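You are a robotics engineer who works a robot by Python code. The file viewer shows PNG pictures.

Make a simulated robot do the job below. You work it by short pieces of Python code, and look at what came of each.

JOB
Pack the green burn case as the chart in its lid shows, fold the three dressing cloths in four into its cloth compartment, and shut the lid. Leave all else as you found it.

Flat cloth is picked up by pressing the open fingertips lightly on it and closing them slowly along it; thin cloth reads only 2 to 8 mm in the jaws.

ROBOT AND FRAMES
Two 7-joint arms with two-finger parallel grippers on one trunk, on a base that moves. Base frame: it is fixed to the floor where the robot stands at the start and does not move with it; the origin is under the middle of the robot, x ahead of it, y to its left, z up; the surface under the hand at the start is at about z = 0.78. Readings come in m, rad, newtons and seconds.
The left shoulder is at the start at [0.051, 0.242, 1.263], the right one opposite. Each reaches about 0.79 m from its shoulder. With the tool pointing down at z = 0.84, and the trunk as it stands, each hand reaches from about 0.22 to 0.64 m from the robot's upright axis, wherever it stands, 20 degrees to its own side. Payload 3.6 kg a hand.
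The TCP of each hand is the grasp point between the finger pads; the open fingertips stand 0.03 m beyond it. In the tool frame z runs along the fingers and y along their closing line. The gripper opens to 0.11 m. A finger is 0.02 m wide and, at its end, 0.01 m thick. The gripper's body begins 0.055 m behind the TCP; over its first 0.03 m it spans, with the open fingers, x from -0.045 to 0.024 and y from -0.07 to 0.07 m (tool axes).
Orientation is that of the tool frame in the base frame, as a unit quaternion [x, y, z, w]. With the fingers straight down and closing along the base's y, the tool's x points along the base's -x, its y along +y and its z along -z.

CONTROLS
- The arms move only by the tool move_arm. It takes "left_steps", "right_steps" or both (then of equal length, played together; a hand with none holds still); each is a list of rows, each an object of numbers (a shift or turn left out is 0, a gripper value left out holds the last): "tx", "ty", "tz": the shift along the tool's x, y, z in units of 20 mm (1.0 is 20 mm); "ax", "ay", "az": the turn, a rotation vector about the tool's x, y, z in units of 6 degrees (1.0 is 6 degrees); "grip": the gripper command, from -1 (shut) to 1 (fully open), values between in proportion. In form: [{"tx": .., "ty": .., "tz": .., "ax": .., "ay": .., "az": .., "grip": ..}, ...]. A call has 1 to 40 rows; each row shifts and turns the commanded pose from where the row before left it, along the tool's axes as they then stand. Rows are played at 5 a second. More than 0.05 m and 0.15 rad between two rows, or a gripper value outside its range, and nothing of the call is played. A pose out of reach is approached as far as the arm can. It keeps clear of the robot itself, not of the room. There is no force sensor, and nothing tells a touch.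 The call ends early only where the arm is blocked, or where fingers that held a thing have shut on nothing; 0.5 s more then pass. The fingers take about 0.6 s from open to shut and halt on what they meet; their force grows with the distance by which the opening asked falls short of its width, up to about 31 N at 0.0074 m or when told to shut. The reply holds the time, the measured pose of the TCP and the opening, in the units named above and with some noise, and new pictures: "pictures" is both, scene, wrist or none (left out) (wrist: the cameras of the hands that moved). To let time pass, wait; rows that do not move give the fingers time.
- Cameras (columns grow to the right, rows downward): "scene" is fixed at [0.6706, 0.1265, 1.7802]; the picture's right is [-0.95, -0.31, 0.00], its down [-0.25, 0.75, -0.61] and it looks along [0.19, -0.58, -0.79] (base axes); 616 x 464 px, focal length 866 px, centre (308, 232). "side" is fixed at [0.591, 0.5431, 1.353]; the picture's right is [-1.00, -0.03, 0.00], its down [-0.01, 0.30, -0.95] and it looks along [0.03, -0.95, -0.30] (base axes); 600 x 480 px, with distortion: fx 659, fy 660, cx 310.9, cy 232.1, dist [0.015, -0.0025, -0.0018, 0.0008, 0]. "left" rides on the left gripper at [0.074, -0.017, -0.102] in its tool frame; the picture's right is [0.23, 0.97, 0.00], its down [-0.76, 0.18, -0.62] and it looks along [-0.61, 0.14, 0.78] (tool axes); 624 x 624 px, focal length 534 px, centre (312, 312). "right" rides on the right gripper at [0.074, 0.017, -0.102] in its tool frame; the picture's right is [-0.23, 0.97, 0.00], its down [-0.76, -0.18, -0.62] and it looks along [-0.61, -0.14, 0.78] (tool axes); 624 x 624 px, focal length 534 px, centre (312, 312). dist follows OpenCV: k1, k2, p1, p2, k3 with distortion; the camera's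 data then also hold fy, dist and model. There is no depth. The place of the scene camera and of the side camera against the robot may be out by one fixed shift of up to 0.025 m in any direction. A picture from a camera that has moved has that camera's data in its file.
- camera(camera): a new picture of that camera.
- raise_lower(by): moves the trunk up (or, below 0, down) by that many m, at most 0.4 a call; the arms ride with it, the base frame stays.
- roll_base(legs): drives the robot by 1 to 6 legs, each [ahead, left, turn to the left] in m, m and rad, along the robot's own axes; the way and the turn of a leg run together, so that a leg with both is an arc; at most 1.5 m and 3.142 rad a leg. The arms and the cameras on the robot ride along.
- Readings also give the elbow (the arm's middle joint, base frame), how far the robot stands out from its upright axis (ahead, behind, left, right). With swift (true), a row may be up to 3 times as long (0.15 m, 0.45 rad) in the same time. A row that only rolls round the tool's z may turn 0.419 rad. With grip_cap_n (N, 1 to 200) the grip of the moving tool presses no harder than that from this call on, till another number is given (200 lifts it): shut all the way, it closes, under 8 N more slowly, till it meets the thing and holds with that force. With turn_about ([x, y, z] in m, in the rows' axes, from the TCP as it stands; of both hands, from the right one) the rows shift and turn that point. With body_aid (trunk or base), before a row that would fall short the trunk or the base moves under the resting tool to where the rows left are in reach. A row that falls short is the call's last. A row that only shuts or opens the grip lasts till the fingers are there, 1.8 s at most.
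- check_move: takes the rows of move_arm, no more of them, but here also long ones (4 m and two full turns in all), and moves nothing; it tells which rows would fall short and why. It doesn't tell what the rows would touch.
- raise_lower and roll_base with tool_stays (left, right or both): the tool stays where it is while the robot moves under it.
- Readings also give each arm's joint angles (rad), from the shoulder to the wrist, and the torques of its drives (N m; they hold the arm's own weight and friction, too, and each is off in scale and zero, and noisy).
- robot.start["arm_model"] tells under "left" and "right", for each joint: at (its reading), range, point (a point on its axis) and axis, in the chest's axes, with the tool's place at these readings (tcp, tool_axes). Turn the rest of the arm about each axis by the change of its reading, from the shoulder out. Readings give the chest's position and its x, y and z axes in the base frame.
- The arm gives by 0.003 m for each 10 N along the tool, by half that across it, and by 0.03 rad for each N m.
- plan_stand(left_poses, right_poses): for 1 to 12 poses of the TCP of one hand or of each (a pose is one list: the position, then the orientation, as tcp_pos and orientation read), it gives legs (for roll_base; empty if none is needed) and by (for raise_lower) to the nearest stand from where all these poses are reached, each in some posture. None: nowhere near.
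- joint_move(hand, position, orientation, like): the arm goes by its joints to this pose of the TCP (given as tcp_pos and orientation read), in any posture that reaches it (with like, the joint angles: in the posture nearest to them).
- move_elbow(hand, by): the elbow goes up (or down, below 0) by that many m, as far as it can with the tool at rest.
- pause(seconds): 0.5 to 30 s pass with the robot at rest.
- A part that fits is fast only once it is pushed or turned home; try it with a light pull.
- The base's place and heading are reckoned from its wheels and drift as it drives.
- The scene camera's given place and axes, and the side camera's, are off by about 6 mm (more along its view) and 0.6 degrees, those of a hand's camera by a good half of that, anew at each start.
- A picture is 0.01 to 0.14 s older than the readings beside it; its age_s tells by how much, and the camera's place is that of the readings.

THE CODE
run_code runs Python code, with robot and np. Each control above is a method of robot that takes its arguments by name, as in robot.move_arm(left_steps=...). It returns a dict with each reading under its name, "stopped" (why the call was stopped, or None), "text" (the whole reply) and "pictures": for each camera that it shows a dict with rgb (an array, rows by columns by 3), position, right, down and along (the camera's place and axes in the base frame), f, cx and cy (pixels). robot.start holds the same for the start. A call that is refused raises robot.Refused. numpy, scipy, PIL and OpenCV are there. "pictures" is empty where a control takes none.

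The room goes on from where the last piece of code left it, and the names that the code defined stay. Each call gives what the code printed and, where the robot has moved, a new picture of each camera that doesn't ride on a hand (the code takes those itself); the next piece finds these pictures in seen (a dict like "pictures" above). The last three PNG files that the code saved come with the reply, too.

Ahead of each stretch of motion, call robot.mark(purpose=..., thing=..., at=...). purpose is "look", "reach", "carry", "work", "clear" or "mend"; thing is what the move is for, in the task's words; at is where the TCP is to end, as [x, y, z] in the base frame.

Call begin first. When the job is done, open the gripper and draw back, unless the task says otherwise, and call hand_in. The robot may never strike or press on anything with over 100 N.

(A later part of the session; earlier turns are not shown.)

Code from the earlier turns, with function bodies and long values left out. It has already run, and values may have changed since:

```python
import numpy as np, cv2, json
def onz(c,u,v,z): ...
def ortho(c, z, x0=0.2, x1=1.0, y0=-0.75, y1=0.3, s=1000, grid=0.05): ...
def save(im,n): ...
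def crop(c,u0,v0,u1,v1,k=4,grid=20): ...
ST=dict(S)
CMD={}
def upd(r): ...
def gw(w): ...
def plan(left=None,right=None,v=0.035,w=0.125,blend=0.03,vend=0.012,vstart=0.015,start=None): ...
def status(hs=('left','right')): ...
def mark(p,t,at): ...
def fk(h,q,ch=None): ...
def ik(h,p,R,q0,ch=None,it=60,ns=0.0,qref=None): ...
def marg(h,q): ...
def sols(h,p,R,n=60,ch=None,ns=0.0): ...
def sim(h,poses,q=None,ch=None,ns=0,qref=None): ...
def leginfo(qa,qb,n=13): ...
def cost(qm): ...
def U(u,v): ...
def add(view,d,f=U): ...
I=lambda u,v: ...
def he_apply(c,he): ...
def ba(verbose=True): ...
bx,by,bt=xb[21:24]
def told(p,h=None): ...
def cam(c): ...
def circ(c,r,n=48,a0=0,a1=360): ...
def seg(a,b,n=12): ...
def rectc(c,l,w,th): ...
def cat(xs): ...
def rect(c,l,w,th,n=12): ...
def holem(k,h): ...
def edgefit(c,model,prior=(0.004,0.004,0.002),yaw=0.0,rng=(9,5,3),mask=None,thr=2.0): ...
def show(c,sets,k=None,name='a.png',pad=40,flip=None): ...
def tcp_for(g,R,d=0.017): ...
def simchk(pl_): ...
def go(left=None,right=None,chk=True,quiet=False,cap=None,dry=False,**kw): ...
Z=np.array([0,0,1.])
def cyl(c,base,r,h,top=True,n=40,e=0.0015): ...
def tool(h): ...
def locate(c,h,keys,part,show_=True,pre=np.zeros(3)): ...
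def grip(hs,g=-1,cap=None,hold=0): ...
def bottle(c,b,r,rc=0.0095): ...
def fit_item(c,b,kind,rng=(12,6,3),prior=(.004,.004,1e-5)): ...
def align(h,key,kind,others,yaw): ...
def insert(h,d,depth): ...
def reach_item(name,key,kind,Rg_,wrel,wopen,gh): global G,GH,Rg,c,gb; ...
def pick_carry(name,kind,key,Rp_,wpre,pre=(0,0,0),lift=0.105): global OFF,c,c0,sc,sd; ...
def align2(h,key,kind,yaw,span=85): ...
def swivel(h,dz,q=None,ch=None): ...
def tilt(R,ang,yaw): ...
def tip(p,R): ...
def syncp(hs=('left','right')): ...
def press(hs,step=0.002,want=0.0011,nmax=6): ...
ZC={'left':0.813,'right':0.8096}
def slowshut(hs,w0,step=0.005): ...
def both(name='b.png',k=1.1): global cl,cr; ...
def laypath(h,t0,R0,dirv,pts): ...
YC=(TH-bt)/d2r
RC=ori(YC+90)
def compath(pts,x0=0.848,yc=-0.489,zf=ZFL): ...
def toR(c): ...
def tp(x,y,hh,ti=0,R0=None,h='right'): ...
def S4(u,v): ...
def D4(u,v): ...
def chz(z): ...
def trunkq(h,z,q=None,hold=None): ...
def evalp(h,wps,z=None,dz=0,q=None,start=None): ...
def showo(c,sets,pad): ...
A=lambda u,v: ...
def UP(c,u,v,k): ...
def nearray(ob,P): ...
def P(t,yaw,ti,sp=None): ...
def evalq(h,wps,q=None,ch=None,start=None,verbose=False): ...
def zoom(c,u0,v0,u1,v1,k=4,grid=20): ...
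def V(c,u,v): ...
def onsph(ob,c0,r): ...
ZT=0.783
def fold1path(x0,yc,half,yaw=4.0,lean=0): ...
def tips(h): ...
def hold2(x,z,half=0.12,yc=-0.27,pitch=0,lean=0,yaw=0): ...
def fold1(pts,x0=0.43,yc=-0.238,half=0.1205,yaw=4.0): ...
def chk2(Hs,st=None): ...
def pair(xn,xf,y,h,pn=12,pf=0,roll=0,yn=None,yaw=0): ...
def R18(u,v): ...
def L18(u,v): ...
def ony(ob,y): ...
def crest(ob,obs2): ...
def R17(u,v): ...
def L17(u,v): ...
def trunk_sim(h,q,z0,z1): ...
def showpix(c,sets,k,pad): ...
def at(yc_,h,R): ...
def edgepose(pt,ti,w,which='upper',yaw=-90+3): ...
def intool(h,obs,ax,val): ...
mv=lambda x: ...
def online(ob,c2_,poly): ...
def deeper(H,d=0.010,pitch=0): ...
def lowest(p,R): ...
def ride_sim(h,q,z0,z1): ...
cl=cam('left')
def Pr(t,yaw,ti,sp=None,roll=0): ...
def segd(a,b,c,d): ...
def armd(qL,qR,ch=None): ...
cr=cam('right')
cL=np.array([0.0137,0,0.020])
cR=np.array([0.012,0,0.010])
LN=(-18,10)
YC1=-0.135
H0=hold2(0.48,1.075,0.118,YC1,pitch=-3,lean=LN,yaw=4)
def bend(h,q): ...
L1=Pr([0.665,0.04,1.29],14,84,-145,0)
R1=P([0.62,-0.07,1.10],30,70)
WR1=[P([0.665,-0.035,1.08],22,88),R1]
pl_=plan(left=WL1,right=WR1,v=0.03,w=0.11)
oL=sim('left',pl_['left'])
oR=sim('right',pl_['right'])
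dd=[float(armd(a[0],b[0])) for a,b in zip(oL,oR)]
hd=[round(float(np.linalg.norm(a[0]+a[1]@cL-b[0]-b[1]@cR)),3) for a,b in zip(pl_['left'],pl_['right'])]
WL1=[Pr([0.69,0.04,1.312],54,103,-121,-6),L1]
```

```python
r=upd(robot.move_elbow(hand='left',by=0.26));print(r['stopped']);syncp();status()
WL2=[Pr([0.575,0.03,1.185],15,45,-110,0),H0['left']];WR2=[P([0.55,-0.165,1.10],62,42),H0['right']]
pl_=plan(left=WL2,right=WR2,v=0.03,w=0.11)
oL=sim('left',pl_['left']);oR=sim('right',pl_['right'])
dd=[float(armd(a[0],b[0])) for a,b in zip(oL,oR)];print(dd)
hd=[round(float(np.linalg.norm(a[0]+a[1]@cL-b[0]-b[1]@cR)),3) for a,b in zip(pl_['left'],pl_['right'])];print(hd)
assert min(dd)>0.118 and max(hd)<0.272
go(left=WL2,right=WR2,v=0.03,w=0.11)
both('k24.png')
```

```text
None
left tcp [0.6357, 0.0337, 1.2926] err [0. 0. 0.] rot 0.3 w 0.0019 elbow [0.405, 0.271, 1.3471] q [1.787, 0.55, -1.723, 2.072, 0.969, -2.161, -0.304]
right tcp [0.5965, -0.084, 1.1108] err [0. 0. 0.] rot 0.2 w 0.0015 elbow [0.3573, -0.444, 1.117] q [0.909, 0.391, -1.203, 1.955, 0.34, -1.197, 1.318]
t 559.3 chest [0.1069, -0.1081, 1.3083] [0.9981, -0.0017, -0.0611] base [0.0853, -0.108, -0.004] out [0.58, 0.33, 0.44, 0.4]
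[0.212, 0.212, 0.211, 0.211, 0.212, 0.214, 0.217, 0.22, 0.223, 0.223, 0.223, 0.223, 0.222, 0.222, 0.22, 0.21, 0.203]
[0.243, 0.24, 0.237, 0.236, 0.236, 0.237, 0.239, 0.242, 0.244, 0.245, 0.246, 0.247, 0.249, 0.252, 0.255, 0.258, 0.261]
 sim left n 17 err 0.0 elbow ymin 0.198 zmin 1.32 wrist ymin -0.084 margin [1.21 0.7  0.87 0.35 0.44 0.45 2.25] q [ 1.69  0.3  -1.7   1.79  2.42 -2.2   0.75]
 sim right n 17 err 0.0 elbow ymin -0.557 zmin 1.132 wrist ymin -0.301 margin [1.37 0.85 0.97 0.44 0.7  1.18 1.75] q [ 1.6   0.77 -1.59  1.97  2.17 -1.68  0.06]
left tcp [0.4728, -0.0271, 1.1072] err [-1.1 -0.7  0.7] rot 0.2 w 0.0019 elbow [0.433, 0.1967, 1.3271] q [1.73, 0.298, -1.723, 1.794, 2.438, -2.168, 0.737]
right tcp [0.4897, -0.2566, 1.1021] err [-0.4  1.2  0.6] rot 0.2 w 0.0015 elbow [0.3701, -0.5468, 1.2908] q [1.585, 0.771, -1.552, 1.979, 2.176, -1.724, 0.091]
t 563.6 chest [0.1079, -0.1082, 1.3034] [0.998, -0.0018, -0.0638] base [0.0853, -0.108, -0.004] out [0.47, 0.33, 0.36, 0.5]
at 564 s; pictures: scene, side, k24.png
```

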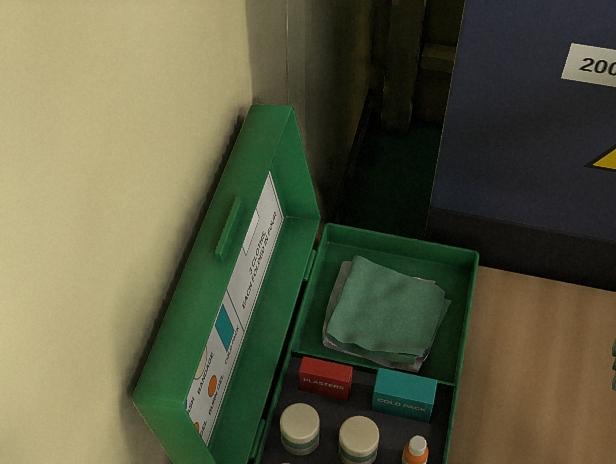

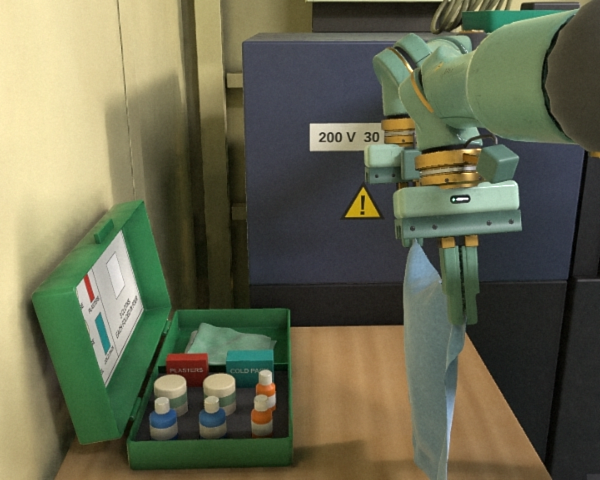

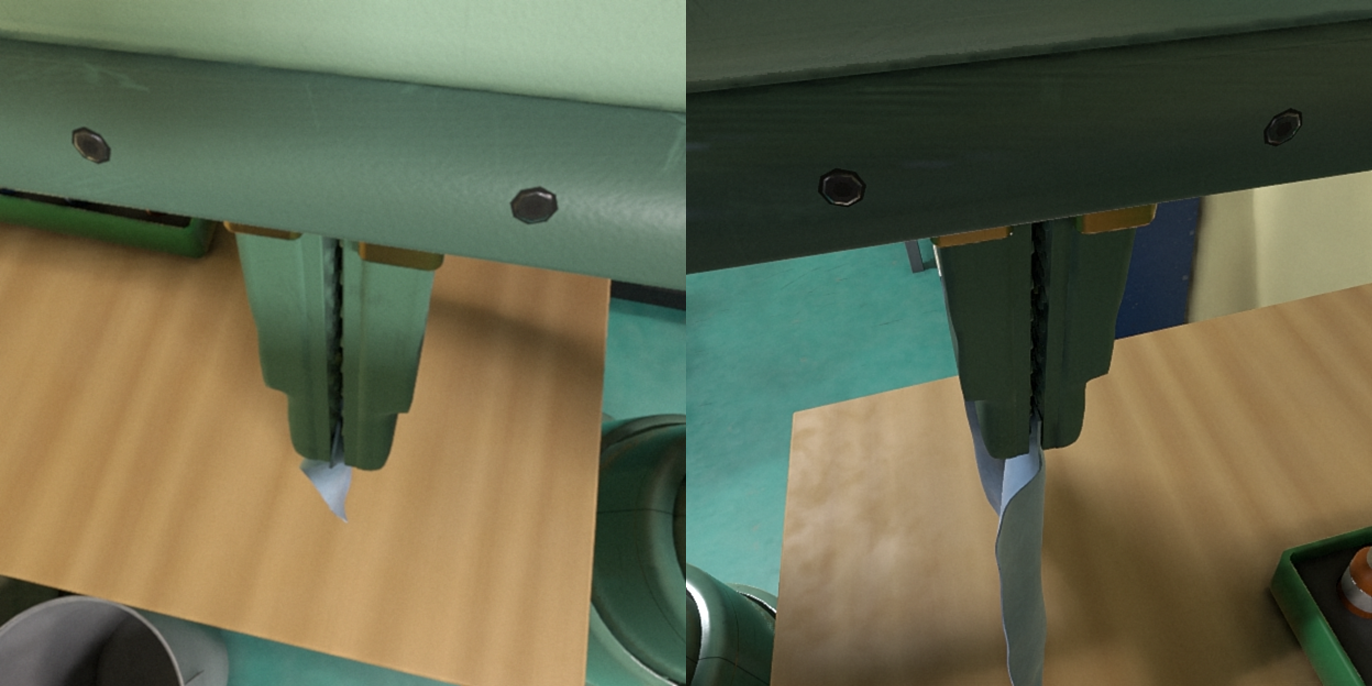

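```python
pL,RL=tool('left');print(pL+RL@cL,onsph(V(cl,315,474),pL+RL@cL,0.273))
F=fold1([(0,0.268,-6,LN),(0.06,0.205,0,LN),(0.178,0.098,10,LN)],x0=0.425,yc=YC1-0.004,half=0.1225)
pl_=plan(left=[f['left'] for f in F],right=[f['right'] for f in F],v=0.022)
hd=[round(float(np.linalg.norm(a[0]+a[1]@cL-b[0]-b[1]@cR)),3) for a,b in zip(pl_['left'],pl_['right'])];print(hd)
go(left=[f['left'] for f in F],right=[f['right'] for f in F],v=0.022,dry=True)
```

```text
[ 0.4706 -0.008   1.0924] [array([0.4543, 0.0181, 1.3637]), array([ 0.4713, -0.0097,  0.8194])]
[0.264, 0.267, 0.27, 0.27, 0.27, 0.27, 0.27, 0.27, 0.27, 0.27, 0.27, 0.27, 0.27, 0.27]
 sim left n 14 err 0.0 elbow ymin 0.158 zmin 1.178 wrist ymin -0.084 margin [1.25 0.57 0.81 0.6  0.43 0.71 2.19] q [ 1.23  0.17 -1.66  1.21  1.56 -1.85  0.26]
 sim right n 14 err 0.0 elbow ymin -0.563 zmin 1.174 wrist ymin -0.297 margin [1.4  0.94 0.98 0.41 0.69 1.15 2.57] q [ 1.16  0.53 -1.51  1.38  1.54 -1.26 -0.43]
every row is in reach
at 565 s; pictures: scene, side
```

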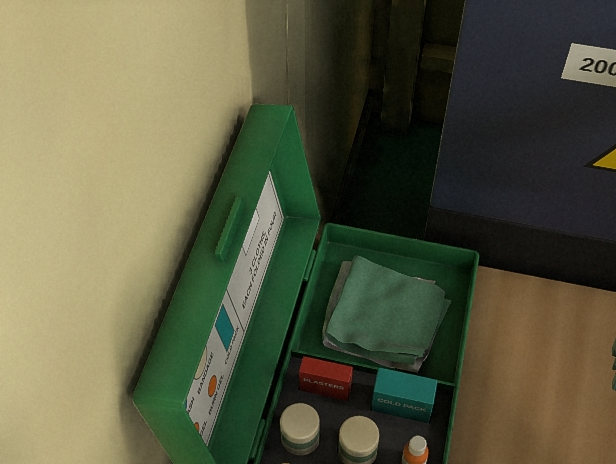

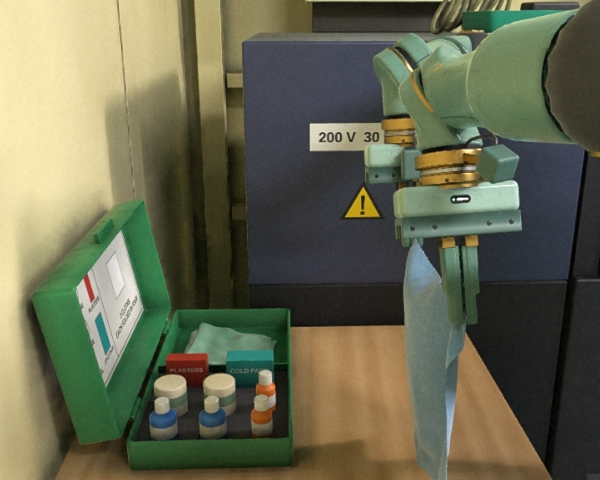

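```python
mark('work','blue dressing cloth: first fold',F[-1]['right'][0])
go(left=[f['left'] for f in F],right=[f['right'] for f in F],v=0.022)
both('k25.png',1.3)
```

```text
sim left n 14 err 0.0 elbow ymin 0.158 zmin 1.178 wrist ymin -0.084 margin [1.25 0.57 0.81 0.6  0.43 0.71 2.19] q [ 1.23  0.17 -1.66  1.21  1.56 -1.85  0.26]
 sim right n 14 err 0.0 elbow ymin -0.563 zmin 1.174 wrist ymin -0.297 margin [1.4  0.94 0.98 0.41 0.69 1.15 2.57] q [ 1.16  0.53 -1.51  1.38  1.54 -1.26 -0.43]
left tcp [0.589, -0.0138, 0.9126] err [-0.7  0.2  0.5] rot 0.5 w 0.0019 elbow [0.415, 0.1568, 1.1821] q [1.243, 0.169, -1.679, 1.206, 1.571, -1.834, 0.26]
right tcp [0.6063, -0.254, 0.9078] err [-0.1  0.3  0.7] rot 0.3 w 0.0015 elbow [0.3791, -0.483, 1.1751] q [1.155, 0.531, -1.508, 1.375, 1.545, -1.267, -0.426]
t 568.5 chest [0.1075, -0.1083, 1.3052] [0.998, -0.0018, -0.0628] base [0.0853, -0.108, -0.004] out [0.57, 0.33, 0.33, 0.44]
at 569 s; pictures: scene, side, k25.png
```

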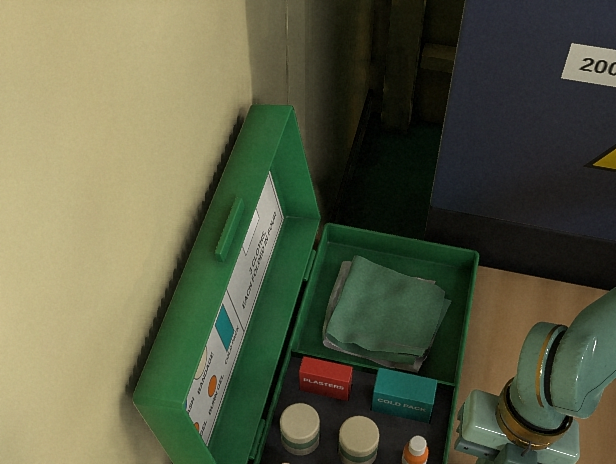

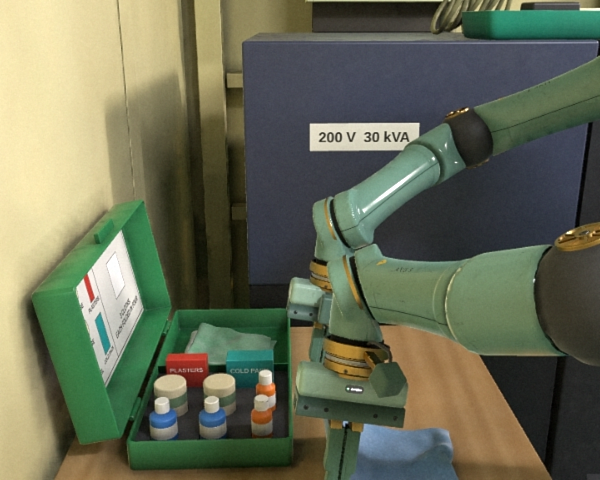

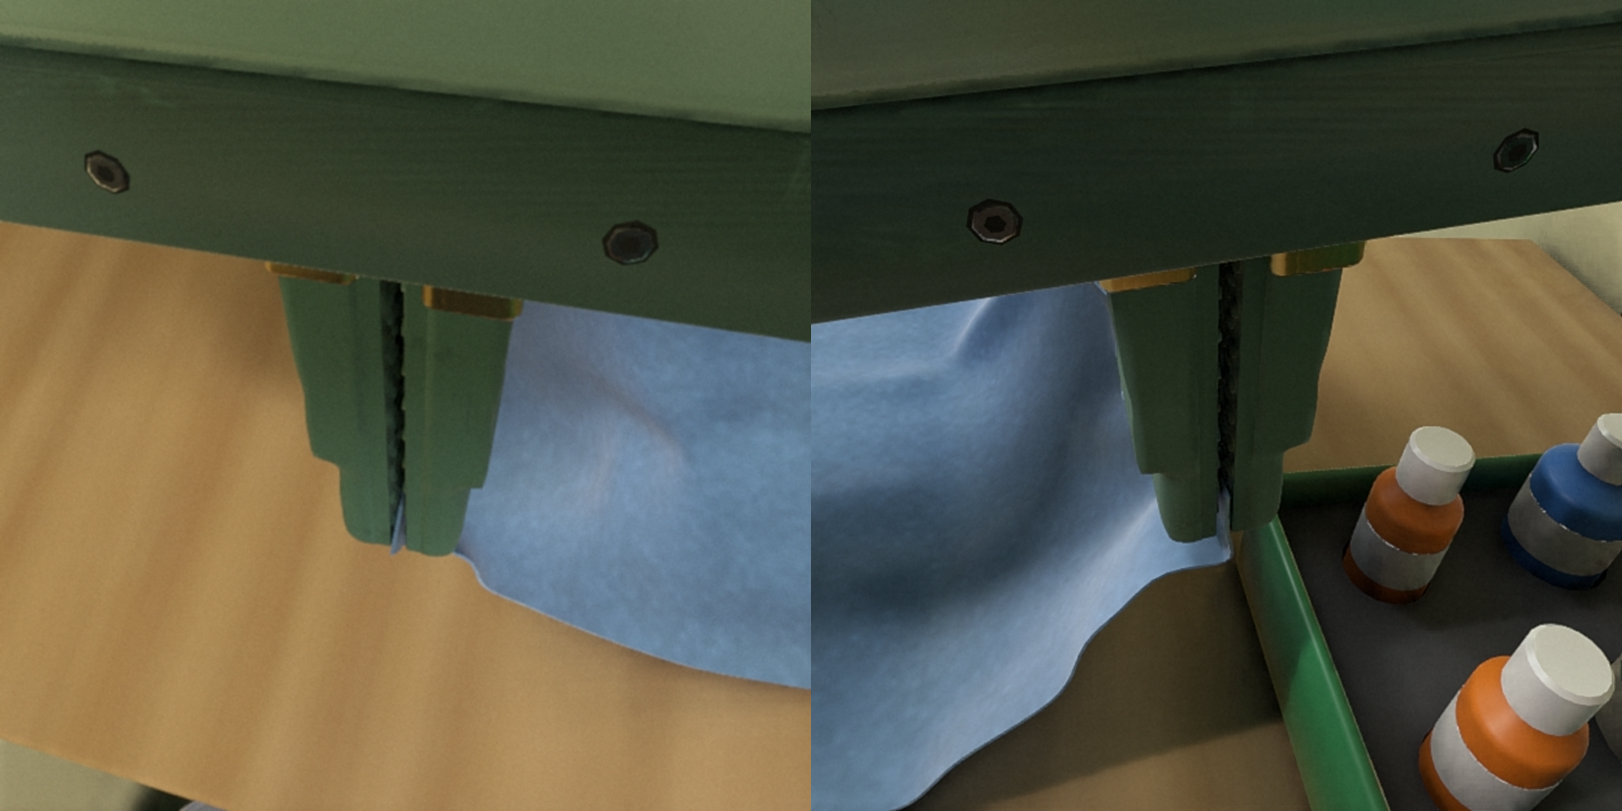

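```python
cd=cam('side')
save(crop(cd,340,400,490,480,8,10),'k26.png')
for uv in((449,431),(455,479),(400,430),(365,425)): print(uv,onz(cd,*uv,0.786).round(3))
for uv in((623,528),(500,504),(375,452)): print('L',uv,onz(*V(cl,*uv),0.786).round(3))
for uv in((75,622),(120,588),(200,525)): print('R',uv,onz(*V(cr,*uv),0.786).round(3))
```

```text
(449, 431) [ 0.422 -0.27   0.786]
(455, 479) [ 0.432 -0.164  0.786]
(400, 430) [ 0.493 -0.27   0.786]
(365, 425) [ 0.543 -0.281  0.786]
L (623, 528) [0.489 0.001 0.786]
L (500, 504) [0.533 0.005 0.786]
L (375, 452) [ 0.587 -0.002  0.786]
R (75, 622) [ 0.54  -0.269  0.786]
R (120, 588) [ 0.554 -0.26   0.786]
R (200, 525) [ 0.582 -0.238  0.786]
at 569 s; pictures: k26.png
```

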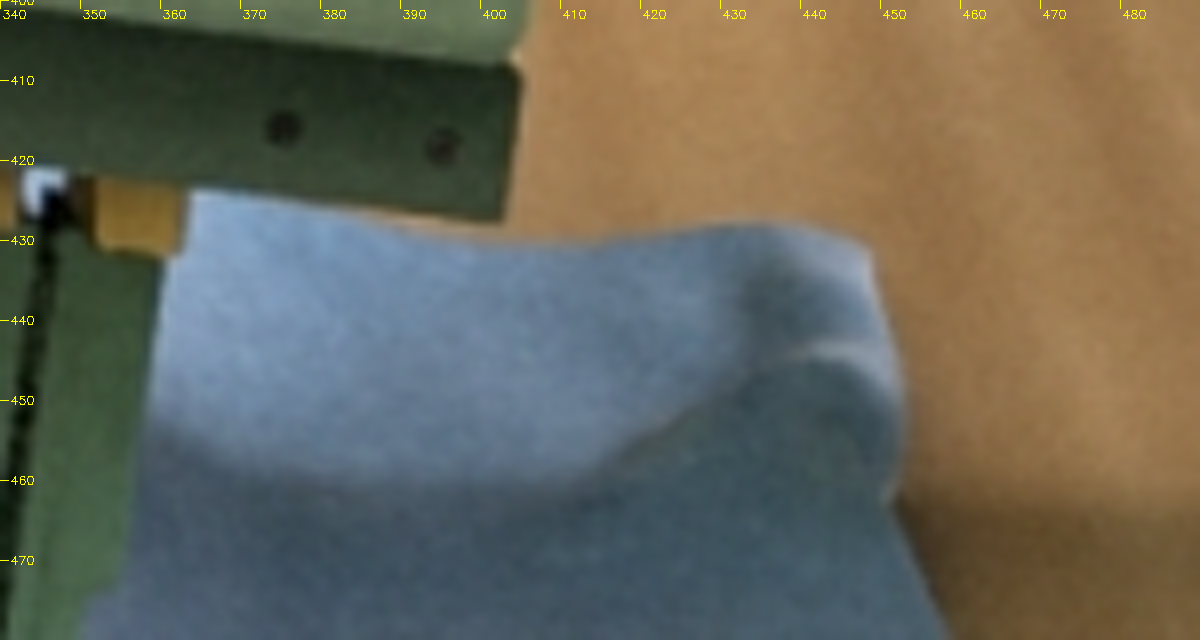

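```python
ims=[cam('side')['rgb'].astype(float) for i in range(8)]
c_=dict(cd);m_=np.mean(ims,0);c_['rgb']=np.clip((m_-40)*1.7,0,255).astype(np.uint8)
save(crop(c_,400,415,475,480,14,5),'k27.png')
```

```text
at 569 s; pictures: k27.png
```

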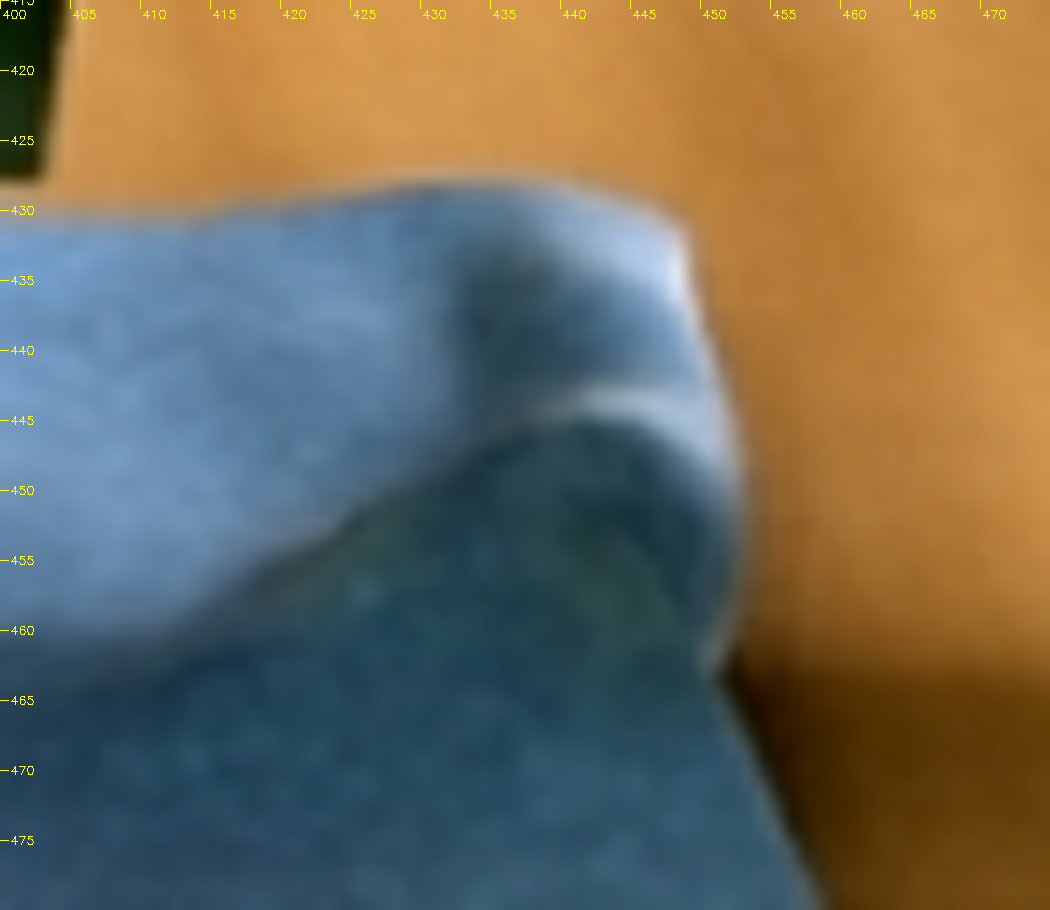

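```python
B=[hold2(x,ZT+h_,0.1225,y,pitch=pt,lean=LN,yaw=yw) for x,h_,y,pt,yw in((0.547,0.096,-0.131,20,3),(0.488,0.057,-0.134,28,2),(0.445,0.018,-0.136,33,2))]
for h in('left','right'): print(lowest(*B[-1][h]))
mark('work','blue dressing cloth: first fold',B[-1]['right'][0])
go(left=[f['left'] for f in B],right=[f['right'] for f in B],v=0.018)
both('k28.png',1.3)
```

```text
(np.float64(0.822), np.float64(0.893))
(np.float64(0.827), np.float64(0.861))
 sim left n 12 err 0.0 elbow ymin 0.166 zmin 1.11 wrist ymin -0.085 margin [1.73 0.6  0.53 0.8  1.33 0.81 1.87] q [ 1.    0.2  -2.03  1.7   1.07 -2.05  1.13]
 sim right n 12 err 0.0 elbow ymin -0.552 zmin 1.104 wrist ymin -0.301 margin [1.8  0.98 0.97 0.56 1.41 1.64 2.64] q [ 0.65  0.79 -1.6   1.94  0.3  -1.12  0.29]
left tcp [0.4242, -0.0234, 0.829] err [-1.3 -0.   1.1] rot 0.2 w 0.0019 elbow [0.3692, 0.1718, 1.108] q [0.991, 0.208, -2.021, 1.709, 1.068, -2.063, 1.126]
right tcp [0.4322, -0.2636, 0.8241] err [-1.2  0.6  1.3] rot 0.1 w 0.0015 elbow [0.2578, -0.5519, 1.103] q [0.646, 0.792, -1.593, 1.95, 0.298, -1.131, 0.295]
t 571.5 chest [0.1073, -0.1084, 1.3051] [0.998, -0.0018, -0.0627] base [0.0853, -0.108, -0.004] out [0.38, 0.33, 0.34, 0.5]
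at 571 s; pictures: scene, side, k28.png
```

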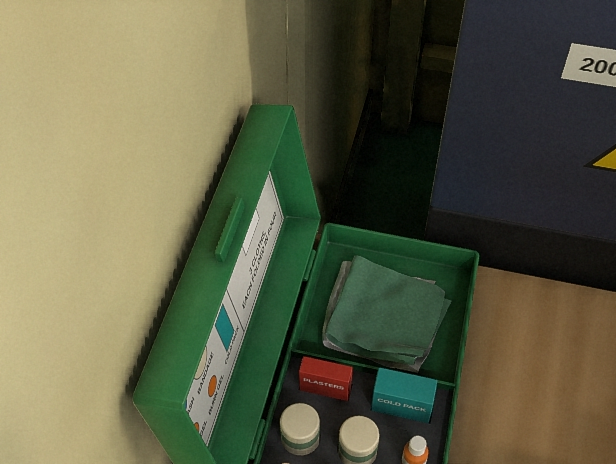

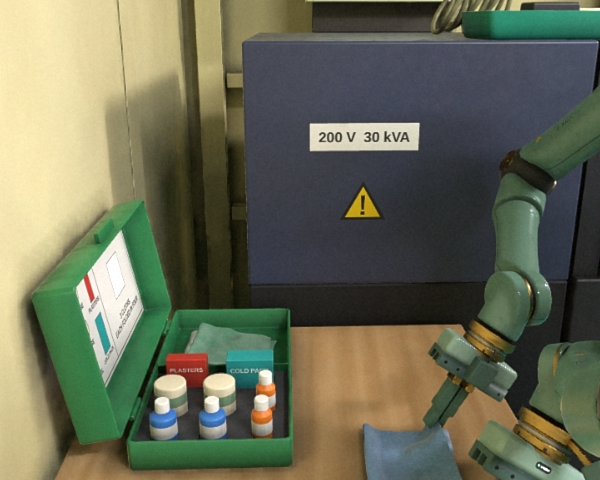

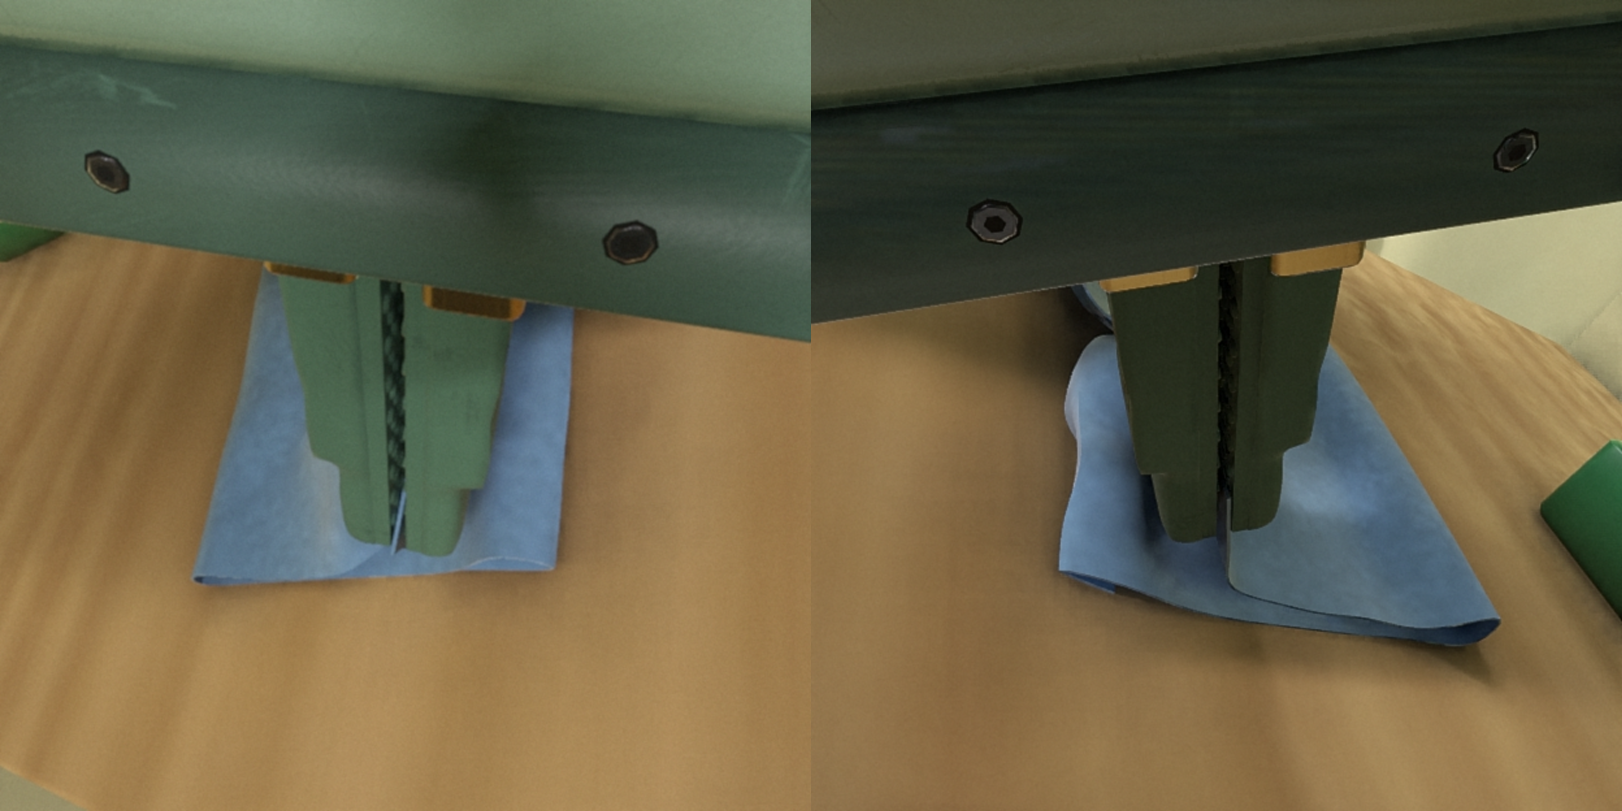

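```python
save(zoom(cr,170,200,330,480,5,10),'k29.png')
save(zoom(cl,330,200,470,460,5,10),'k30.png')
for uv in((191,439),(233,457),(250,455),(530,478),(505,495)): print('R',uv,onz(*V(cr,*uv),0.787).round(3))
for uv in((427,438),(441,240),(148,446),(200,205)): print('L',uv,onz(*V(cl,*uv),0.786).round(3))
for h,c_ in(('left',cL),('right',cR)):
    p_,R_=tool(h);print(h,tips(h).round(3),(p_+R_@c_).round(3))
```

```text
R (191, 439) [ 0.419 -0.275  0.787]
R (233, 457) [ 0.43  -0.278  0.787]
R (250, 455) [ 0.435 -0.277  0.787]
R (530, 478) [ 0.552 -0.265  0.787]
R (505, 495) [ 0.532 -0.275  0.787]
L (427, 438) [ 0.412 -0.008  0.786]
L (441, 240) [ 0.419 -0.069  0.786]
L (148, 446) [0.532 0.012 0.786]
L (200, 205) [ 0.555 -0.105  0.786]
left [ 0.439 -0.014  0.805] [ 0.432 -0.004  0.817]
right [ 0.448 -0.258  0.799] [ 0.439 -0.273  0.814]
at 571 s; pictures: k29.png, k30.png
```

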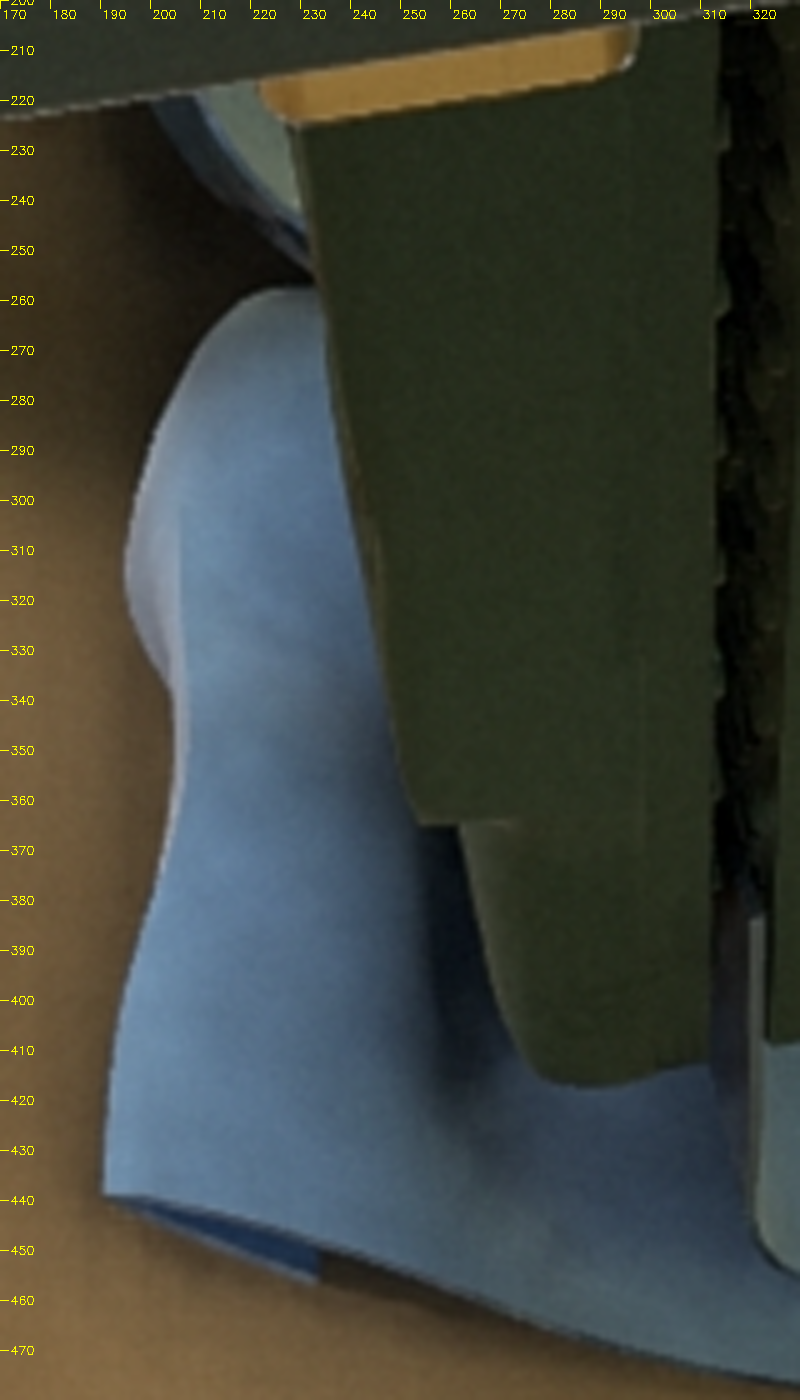

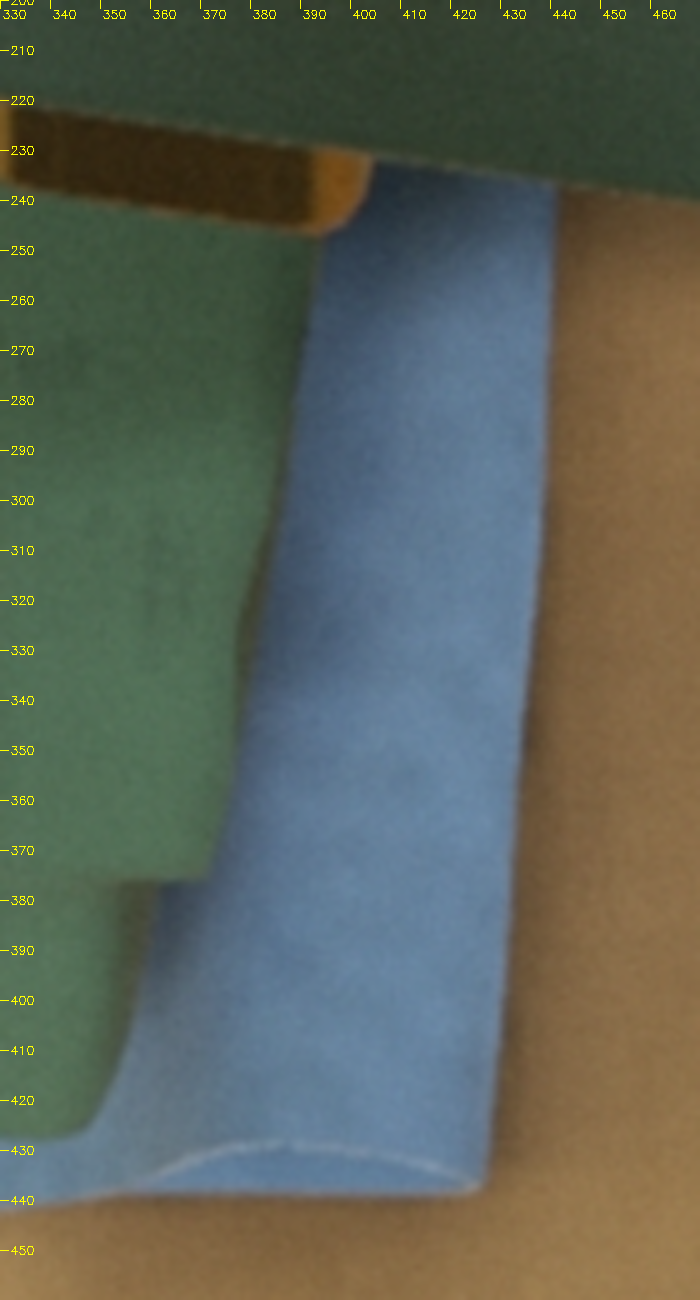

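```python
W={}
for h,dx,dz in(('left',-0.009,0.0),('right',-0.015,0.003)):
    p_,R_,_=CMD[h];W[h]=[(p_+np.array([dx,0,dz]),R_)]
mark('work','blue dressing cloth: first fold',W['right'][0][0])
go(left=W['left'],right=W['right'],v=0.012,quiet=True)
mark('clear','blue dressing cloth',CMD['right'][0]-0.04*CMD['right'][1][:,2])
grip(['left','right'],gw(0.024))
go(**{h:[(CMD[h][0]-0.04*CMD[h][1][:,2]+0.004*Z,CMD[h][1])] for h in('left','right')},v=0.015)
both('k31.png',1.3)
```

```text
sim left n 2 err 0.0 elbow ymin 0.171 zmin 1.105 wrist ymin -0.085 margin [1.98 0.61 0.54 0.8  1.79 0.78 1.85] q [ 0.98  0.21 -2.03  1.72  1.07 -2.08  1.15]
 sim right n 2 err 0.0001 elbow ymin -0.555 zmin 1.103 wrist ymin -0.301 margin [1.77 1.2  0.97 0.53 2.58 1.71 2.68] q [ 0.62  0.81 -1.6   1.98  0.27 -1.15  0.32]
grip [0.0239, 0.0236] t 573.4 None
 sim left n 4 err 0.0 elbow ymin 0.168 zmin 1.105 wrist ymin -0.099 margin [1.99 0.6  0.55 0.67 1.63 0.54 1.7 ] q [ 0.98  0.2  -1.97  1.85  1.23 -2.32  1.3 ]
 sim right n 4 err 0.0001 elbow ymin -0.575 zmin 1.106 wrist ymin -0.308 margin [1.76 1.23 0.98 0.35 2.54 1.6  2.66] q [ 0.61  0.89 -1.58  2.16  0.32 -1.27  0.34]
left tcp [0.3958, -0.0368, 0.8653] err [-0.4 -0.3  1.5] rot 0.3 w 0.0239 elbow [0.366, 0.169, 1.1048] q [0.974, 0.202, -1.967, 1.854, 1.236, -2.33, 1.3]
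right tcp [0.3967, -0.2715, 0.8637] err [-0.5  0.4  0.9] rot 0.1 w 0.0236 elbow [0.2418, -0.5751, 1.1191] q [0.623, 0.892, -1.597, 2.169, 0.319, -1.278, 0.353]
t 574.7 chest [0.1072, -0.1084, 1.3056] [0.998, -0.0018, -0.0624] base [0.0853, -0.108, -0.004] out [0.36, 0.33, 0.34, 0.53]
at 575 s; pictures: scene, side, k31.png
```

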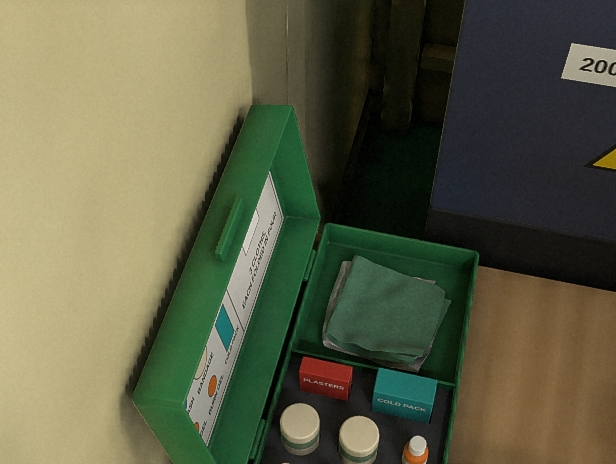

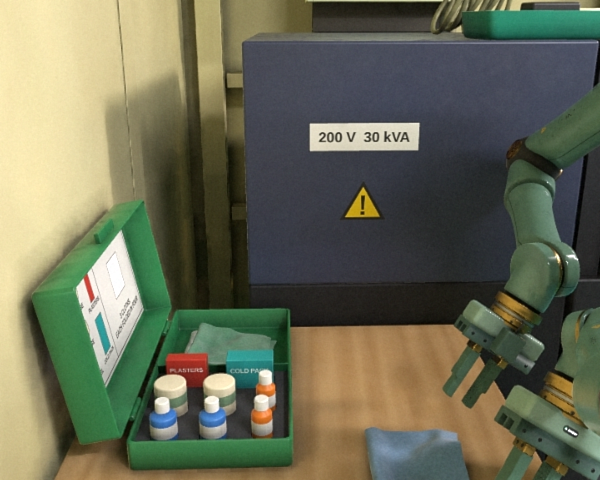

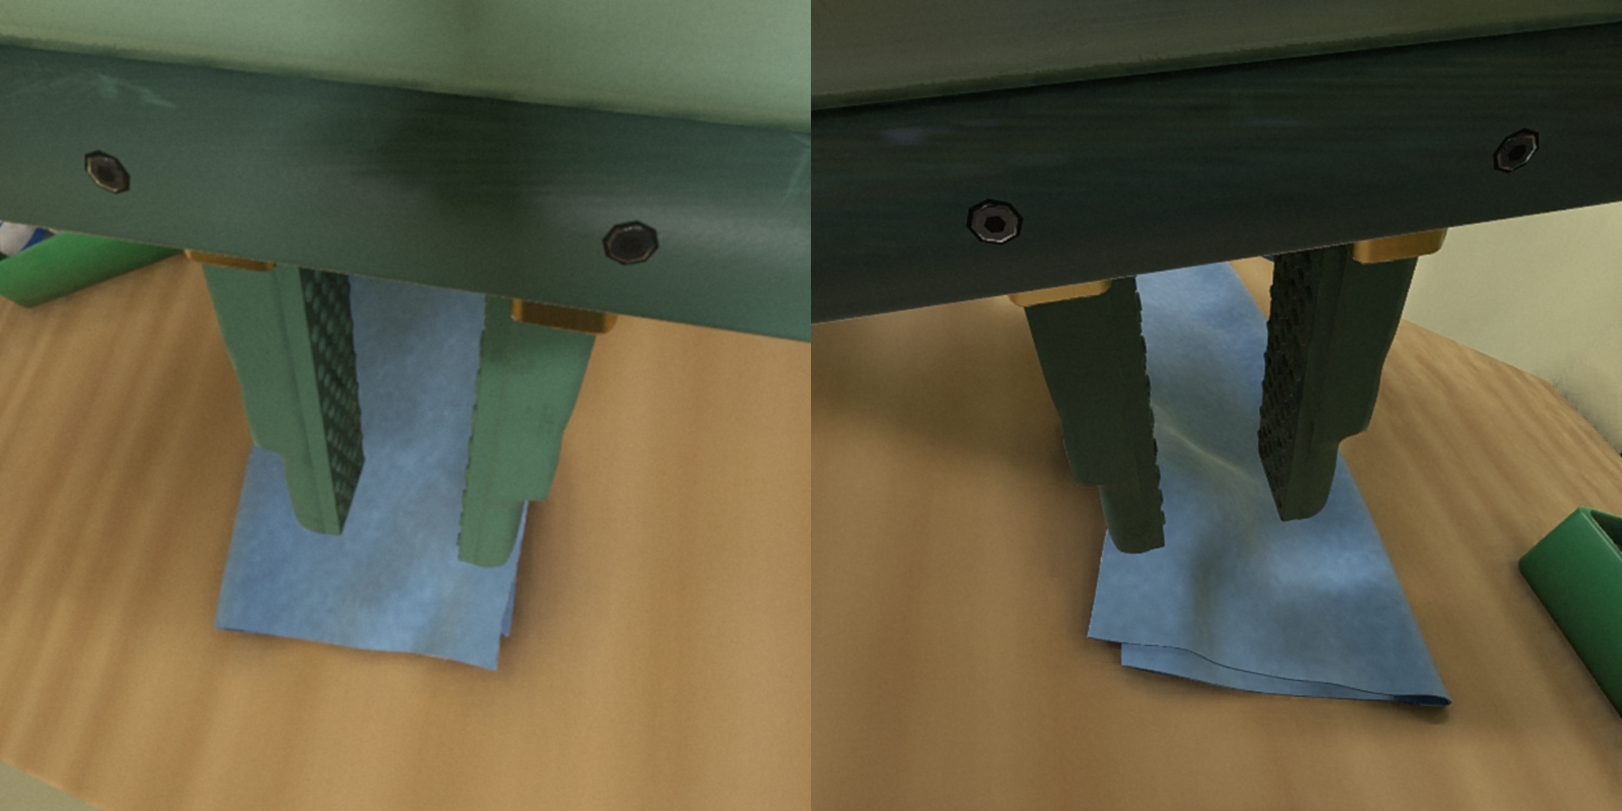

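```python
for n,uv,z_ in(('topL',(383,514),0.790),('lowL',(391,488),0.786),('foldL',(166,483),0.788),('fold',(195,345),0.789)): print(n,onz(*V(cl,*uv),z_).round(3))
for n,uv,z_ in(('topR',(213,490),0.794),('lowR',(239,511),0.788),('foldR',(491,541),0.789),('fold',(408,345),0.789),('fold',(325,203),0.789)): print(n,onz(*V(cr,*uv),z_).round(3))
save(ortho(cl,0.788,0.36,0.60,-0.32,0.06,3000,0.02),'k32.png');save(ortho(cr,0.788,0.36,0.60,-0.32,0.06,3000,0.02),'k33.png')
print(RC.round(3),YC,ZC)
```

```text
topL [0.411 0.001 0.79 ]
lowL [ 0.412 -0.008  0.786]
foldL [0.528 0.012 0.788]
fold [ 0.539 -0.056  0.789]
topR [ 0.404 -0.273  0.794]
lowR [ 0.415 -0.275  0.788]
foldR [ 0.53  -0.275  0.789]
fold [ 0.538 -0.153  0.789]
fold [0.521 0.01  0.789]
[[ 0.073 -0.997  0.   ]
 [-0.997 -0.073  0.   ]
 [ 0.     0.    -1.   ]] 4.16813529231285 {'left': 0.813, 'right': 0.8096}
at 575 s; pictures: k32.png, k33.png
```

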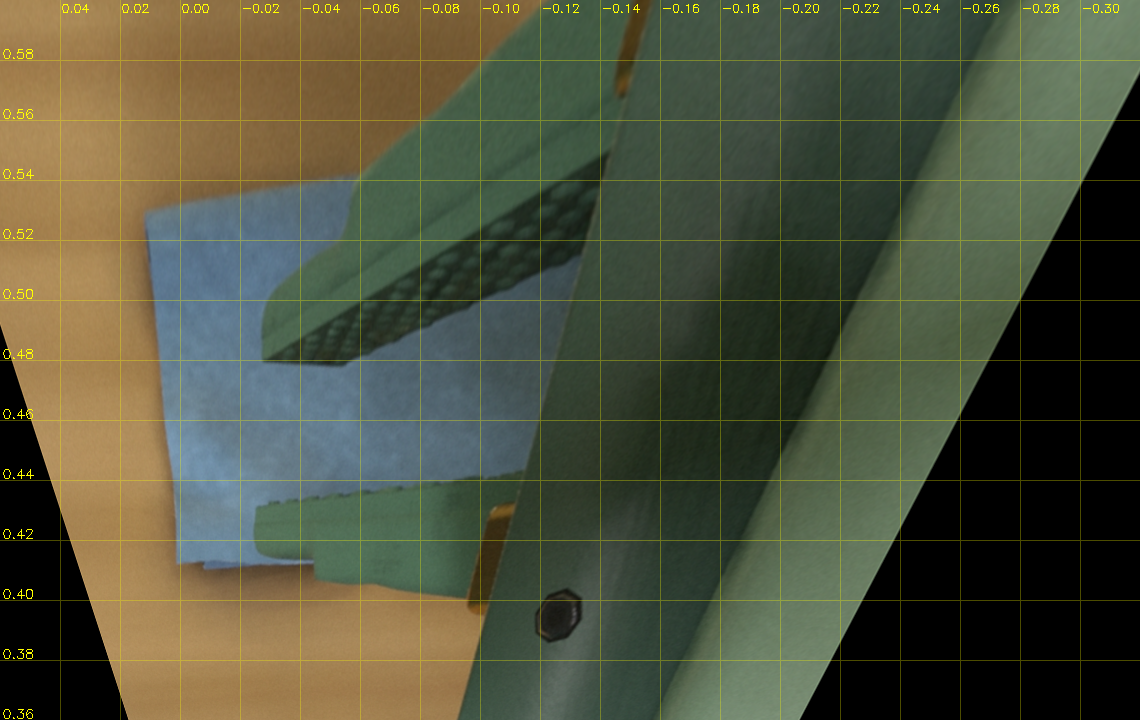

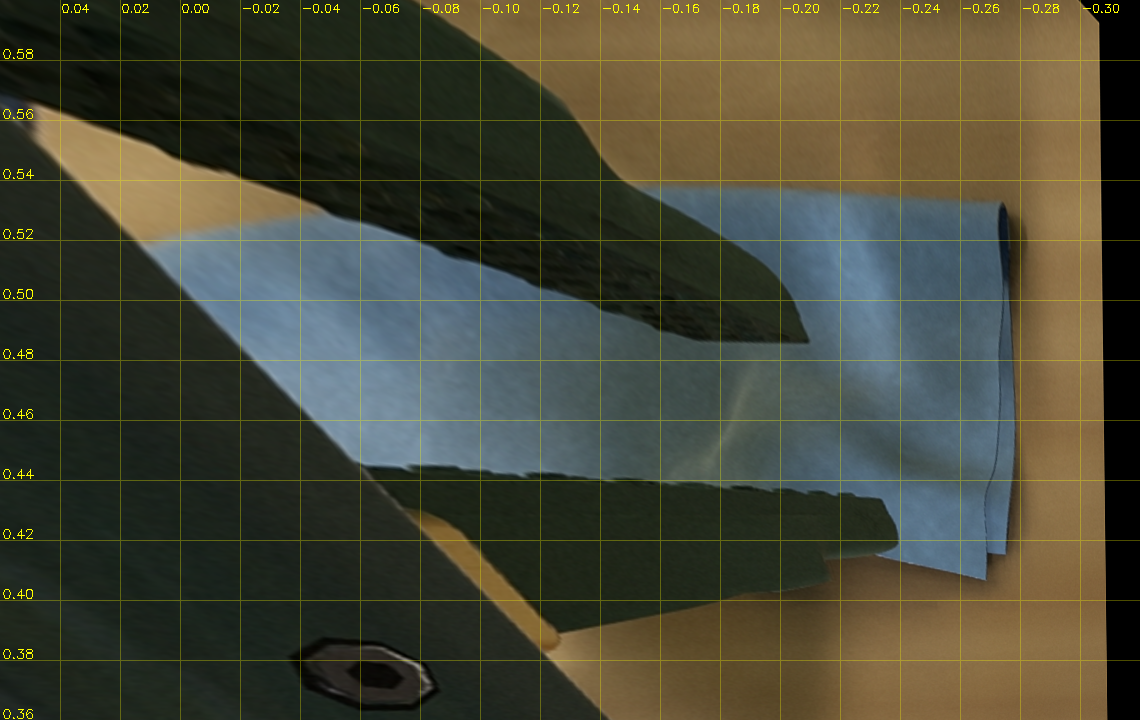

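```python
WL=[P([0.49,0.085,0.96],-85,10)]
WR=[P([0.48,-0.20,0.875],20,12,45)+(gw(0.04),),P([0.531,-0.133,0.835],1,0)+(gw(0.056),)]
evalq('left',WL);evalq('right',WR+[P([0.531,-0.133,0.778],1,0)])
mid=[P([0.45,0.04,0.905],-20,14,-87)]
mark('reach','blue dressing cloth: middle of the folded edge',[0.531,-0.133,0.808])
go(left=mid+WL,right=WR,v=0.03)
both('k34.png',1.3)
```

```text
left err 0.0001 elbow min [0.332 0.187 1.116] end [0.332 0.36  1.237] wrist ymin -0.083 marg [1.65 0.66 0.62 0.41 1.09 0.62 1.78] q [ 1.32  0.9  -1.6   1.97  1.77 -1.46  0.01]
right err 0.0 elbow min [ 0.25  -0.565  1.078] end [ 0.342 -0.337  1.078] wrist ymin -0.295 marg [1.79 0.44 1.02 0.36 1.55 0.98 1.5 ] q [ 0.79  0.04 -1.18  1.02  1.18 -1.64  1.36]
 sim left n 15 err 0.0 elbow ymin 0.188 zmin 1.116 wrist ymin -0.081 margin [1.58 0.67 0.61 0.37 1.09 0.63 1.78] q [ 1.39  0.9  -1.69  1.97  1.77 -1.4  -0.  ]
 sim right n 15 err 0.0 elbow ymin -0.565 zmin 1.083 wrist ymin -0.295 margin [1.79 0.51 1.01 0.36 1.54 0.98 1.46] q [ 0.83  0.11 -1.15  1.24  1.32 -1.86  1.54]
left tcp [0.4894, 0.0901, 0.9905] err [-0.1 -0.1  1. ] rot 0.1 w 0.0239 elbow [0.335, 0.36, 1.2449] q [1.368, 0.902, -1.66, 1.97, 1.778, -1.428, 0.01]
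right tcp [0.5308, -0.1323, 0.8656] err [-0.2  0.7  0.6] rot 0.2 w 0.0566 elbow [0.3529, -0.3589, 1.0881] q [0.834, 0.112, -1.161, 1.244, 1.328, -1.862, 1.548]
t 578.4 chest [0.1074, -0.108, 1.3051] [0.998, -0.0018, -0.0628] base [0.0853, -0.108, -0.004] out [0.5, 0.33, 0.53, 0.32]
at 578 s; pictures: scene, side, k34.png
```

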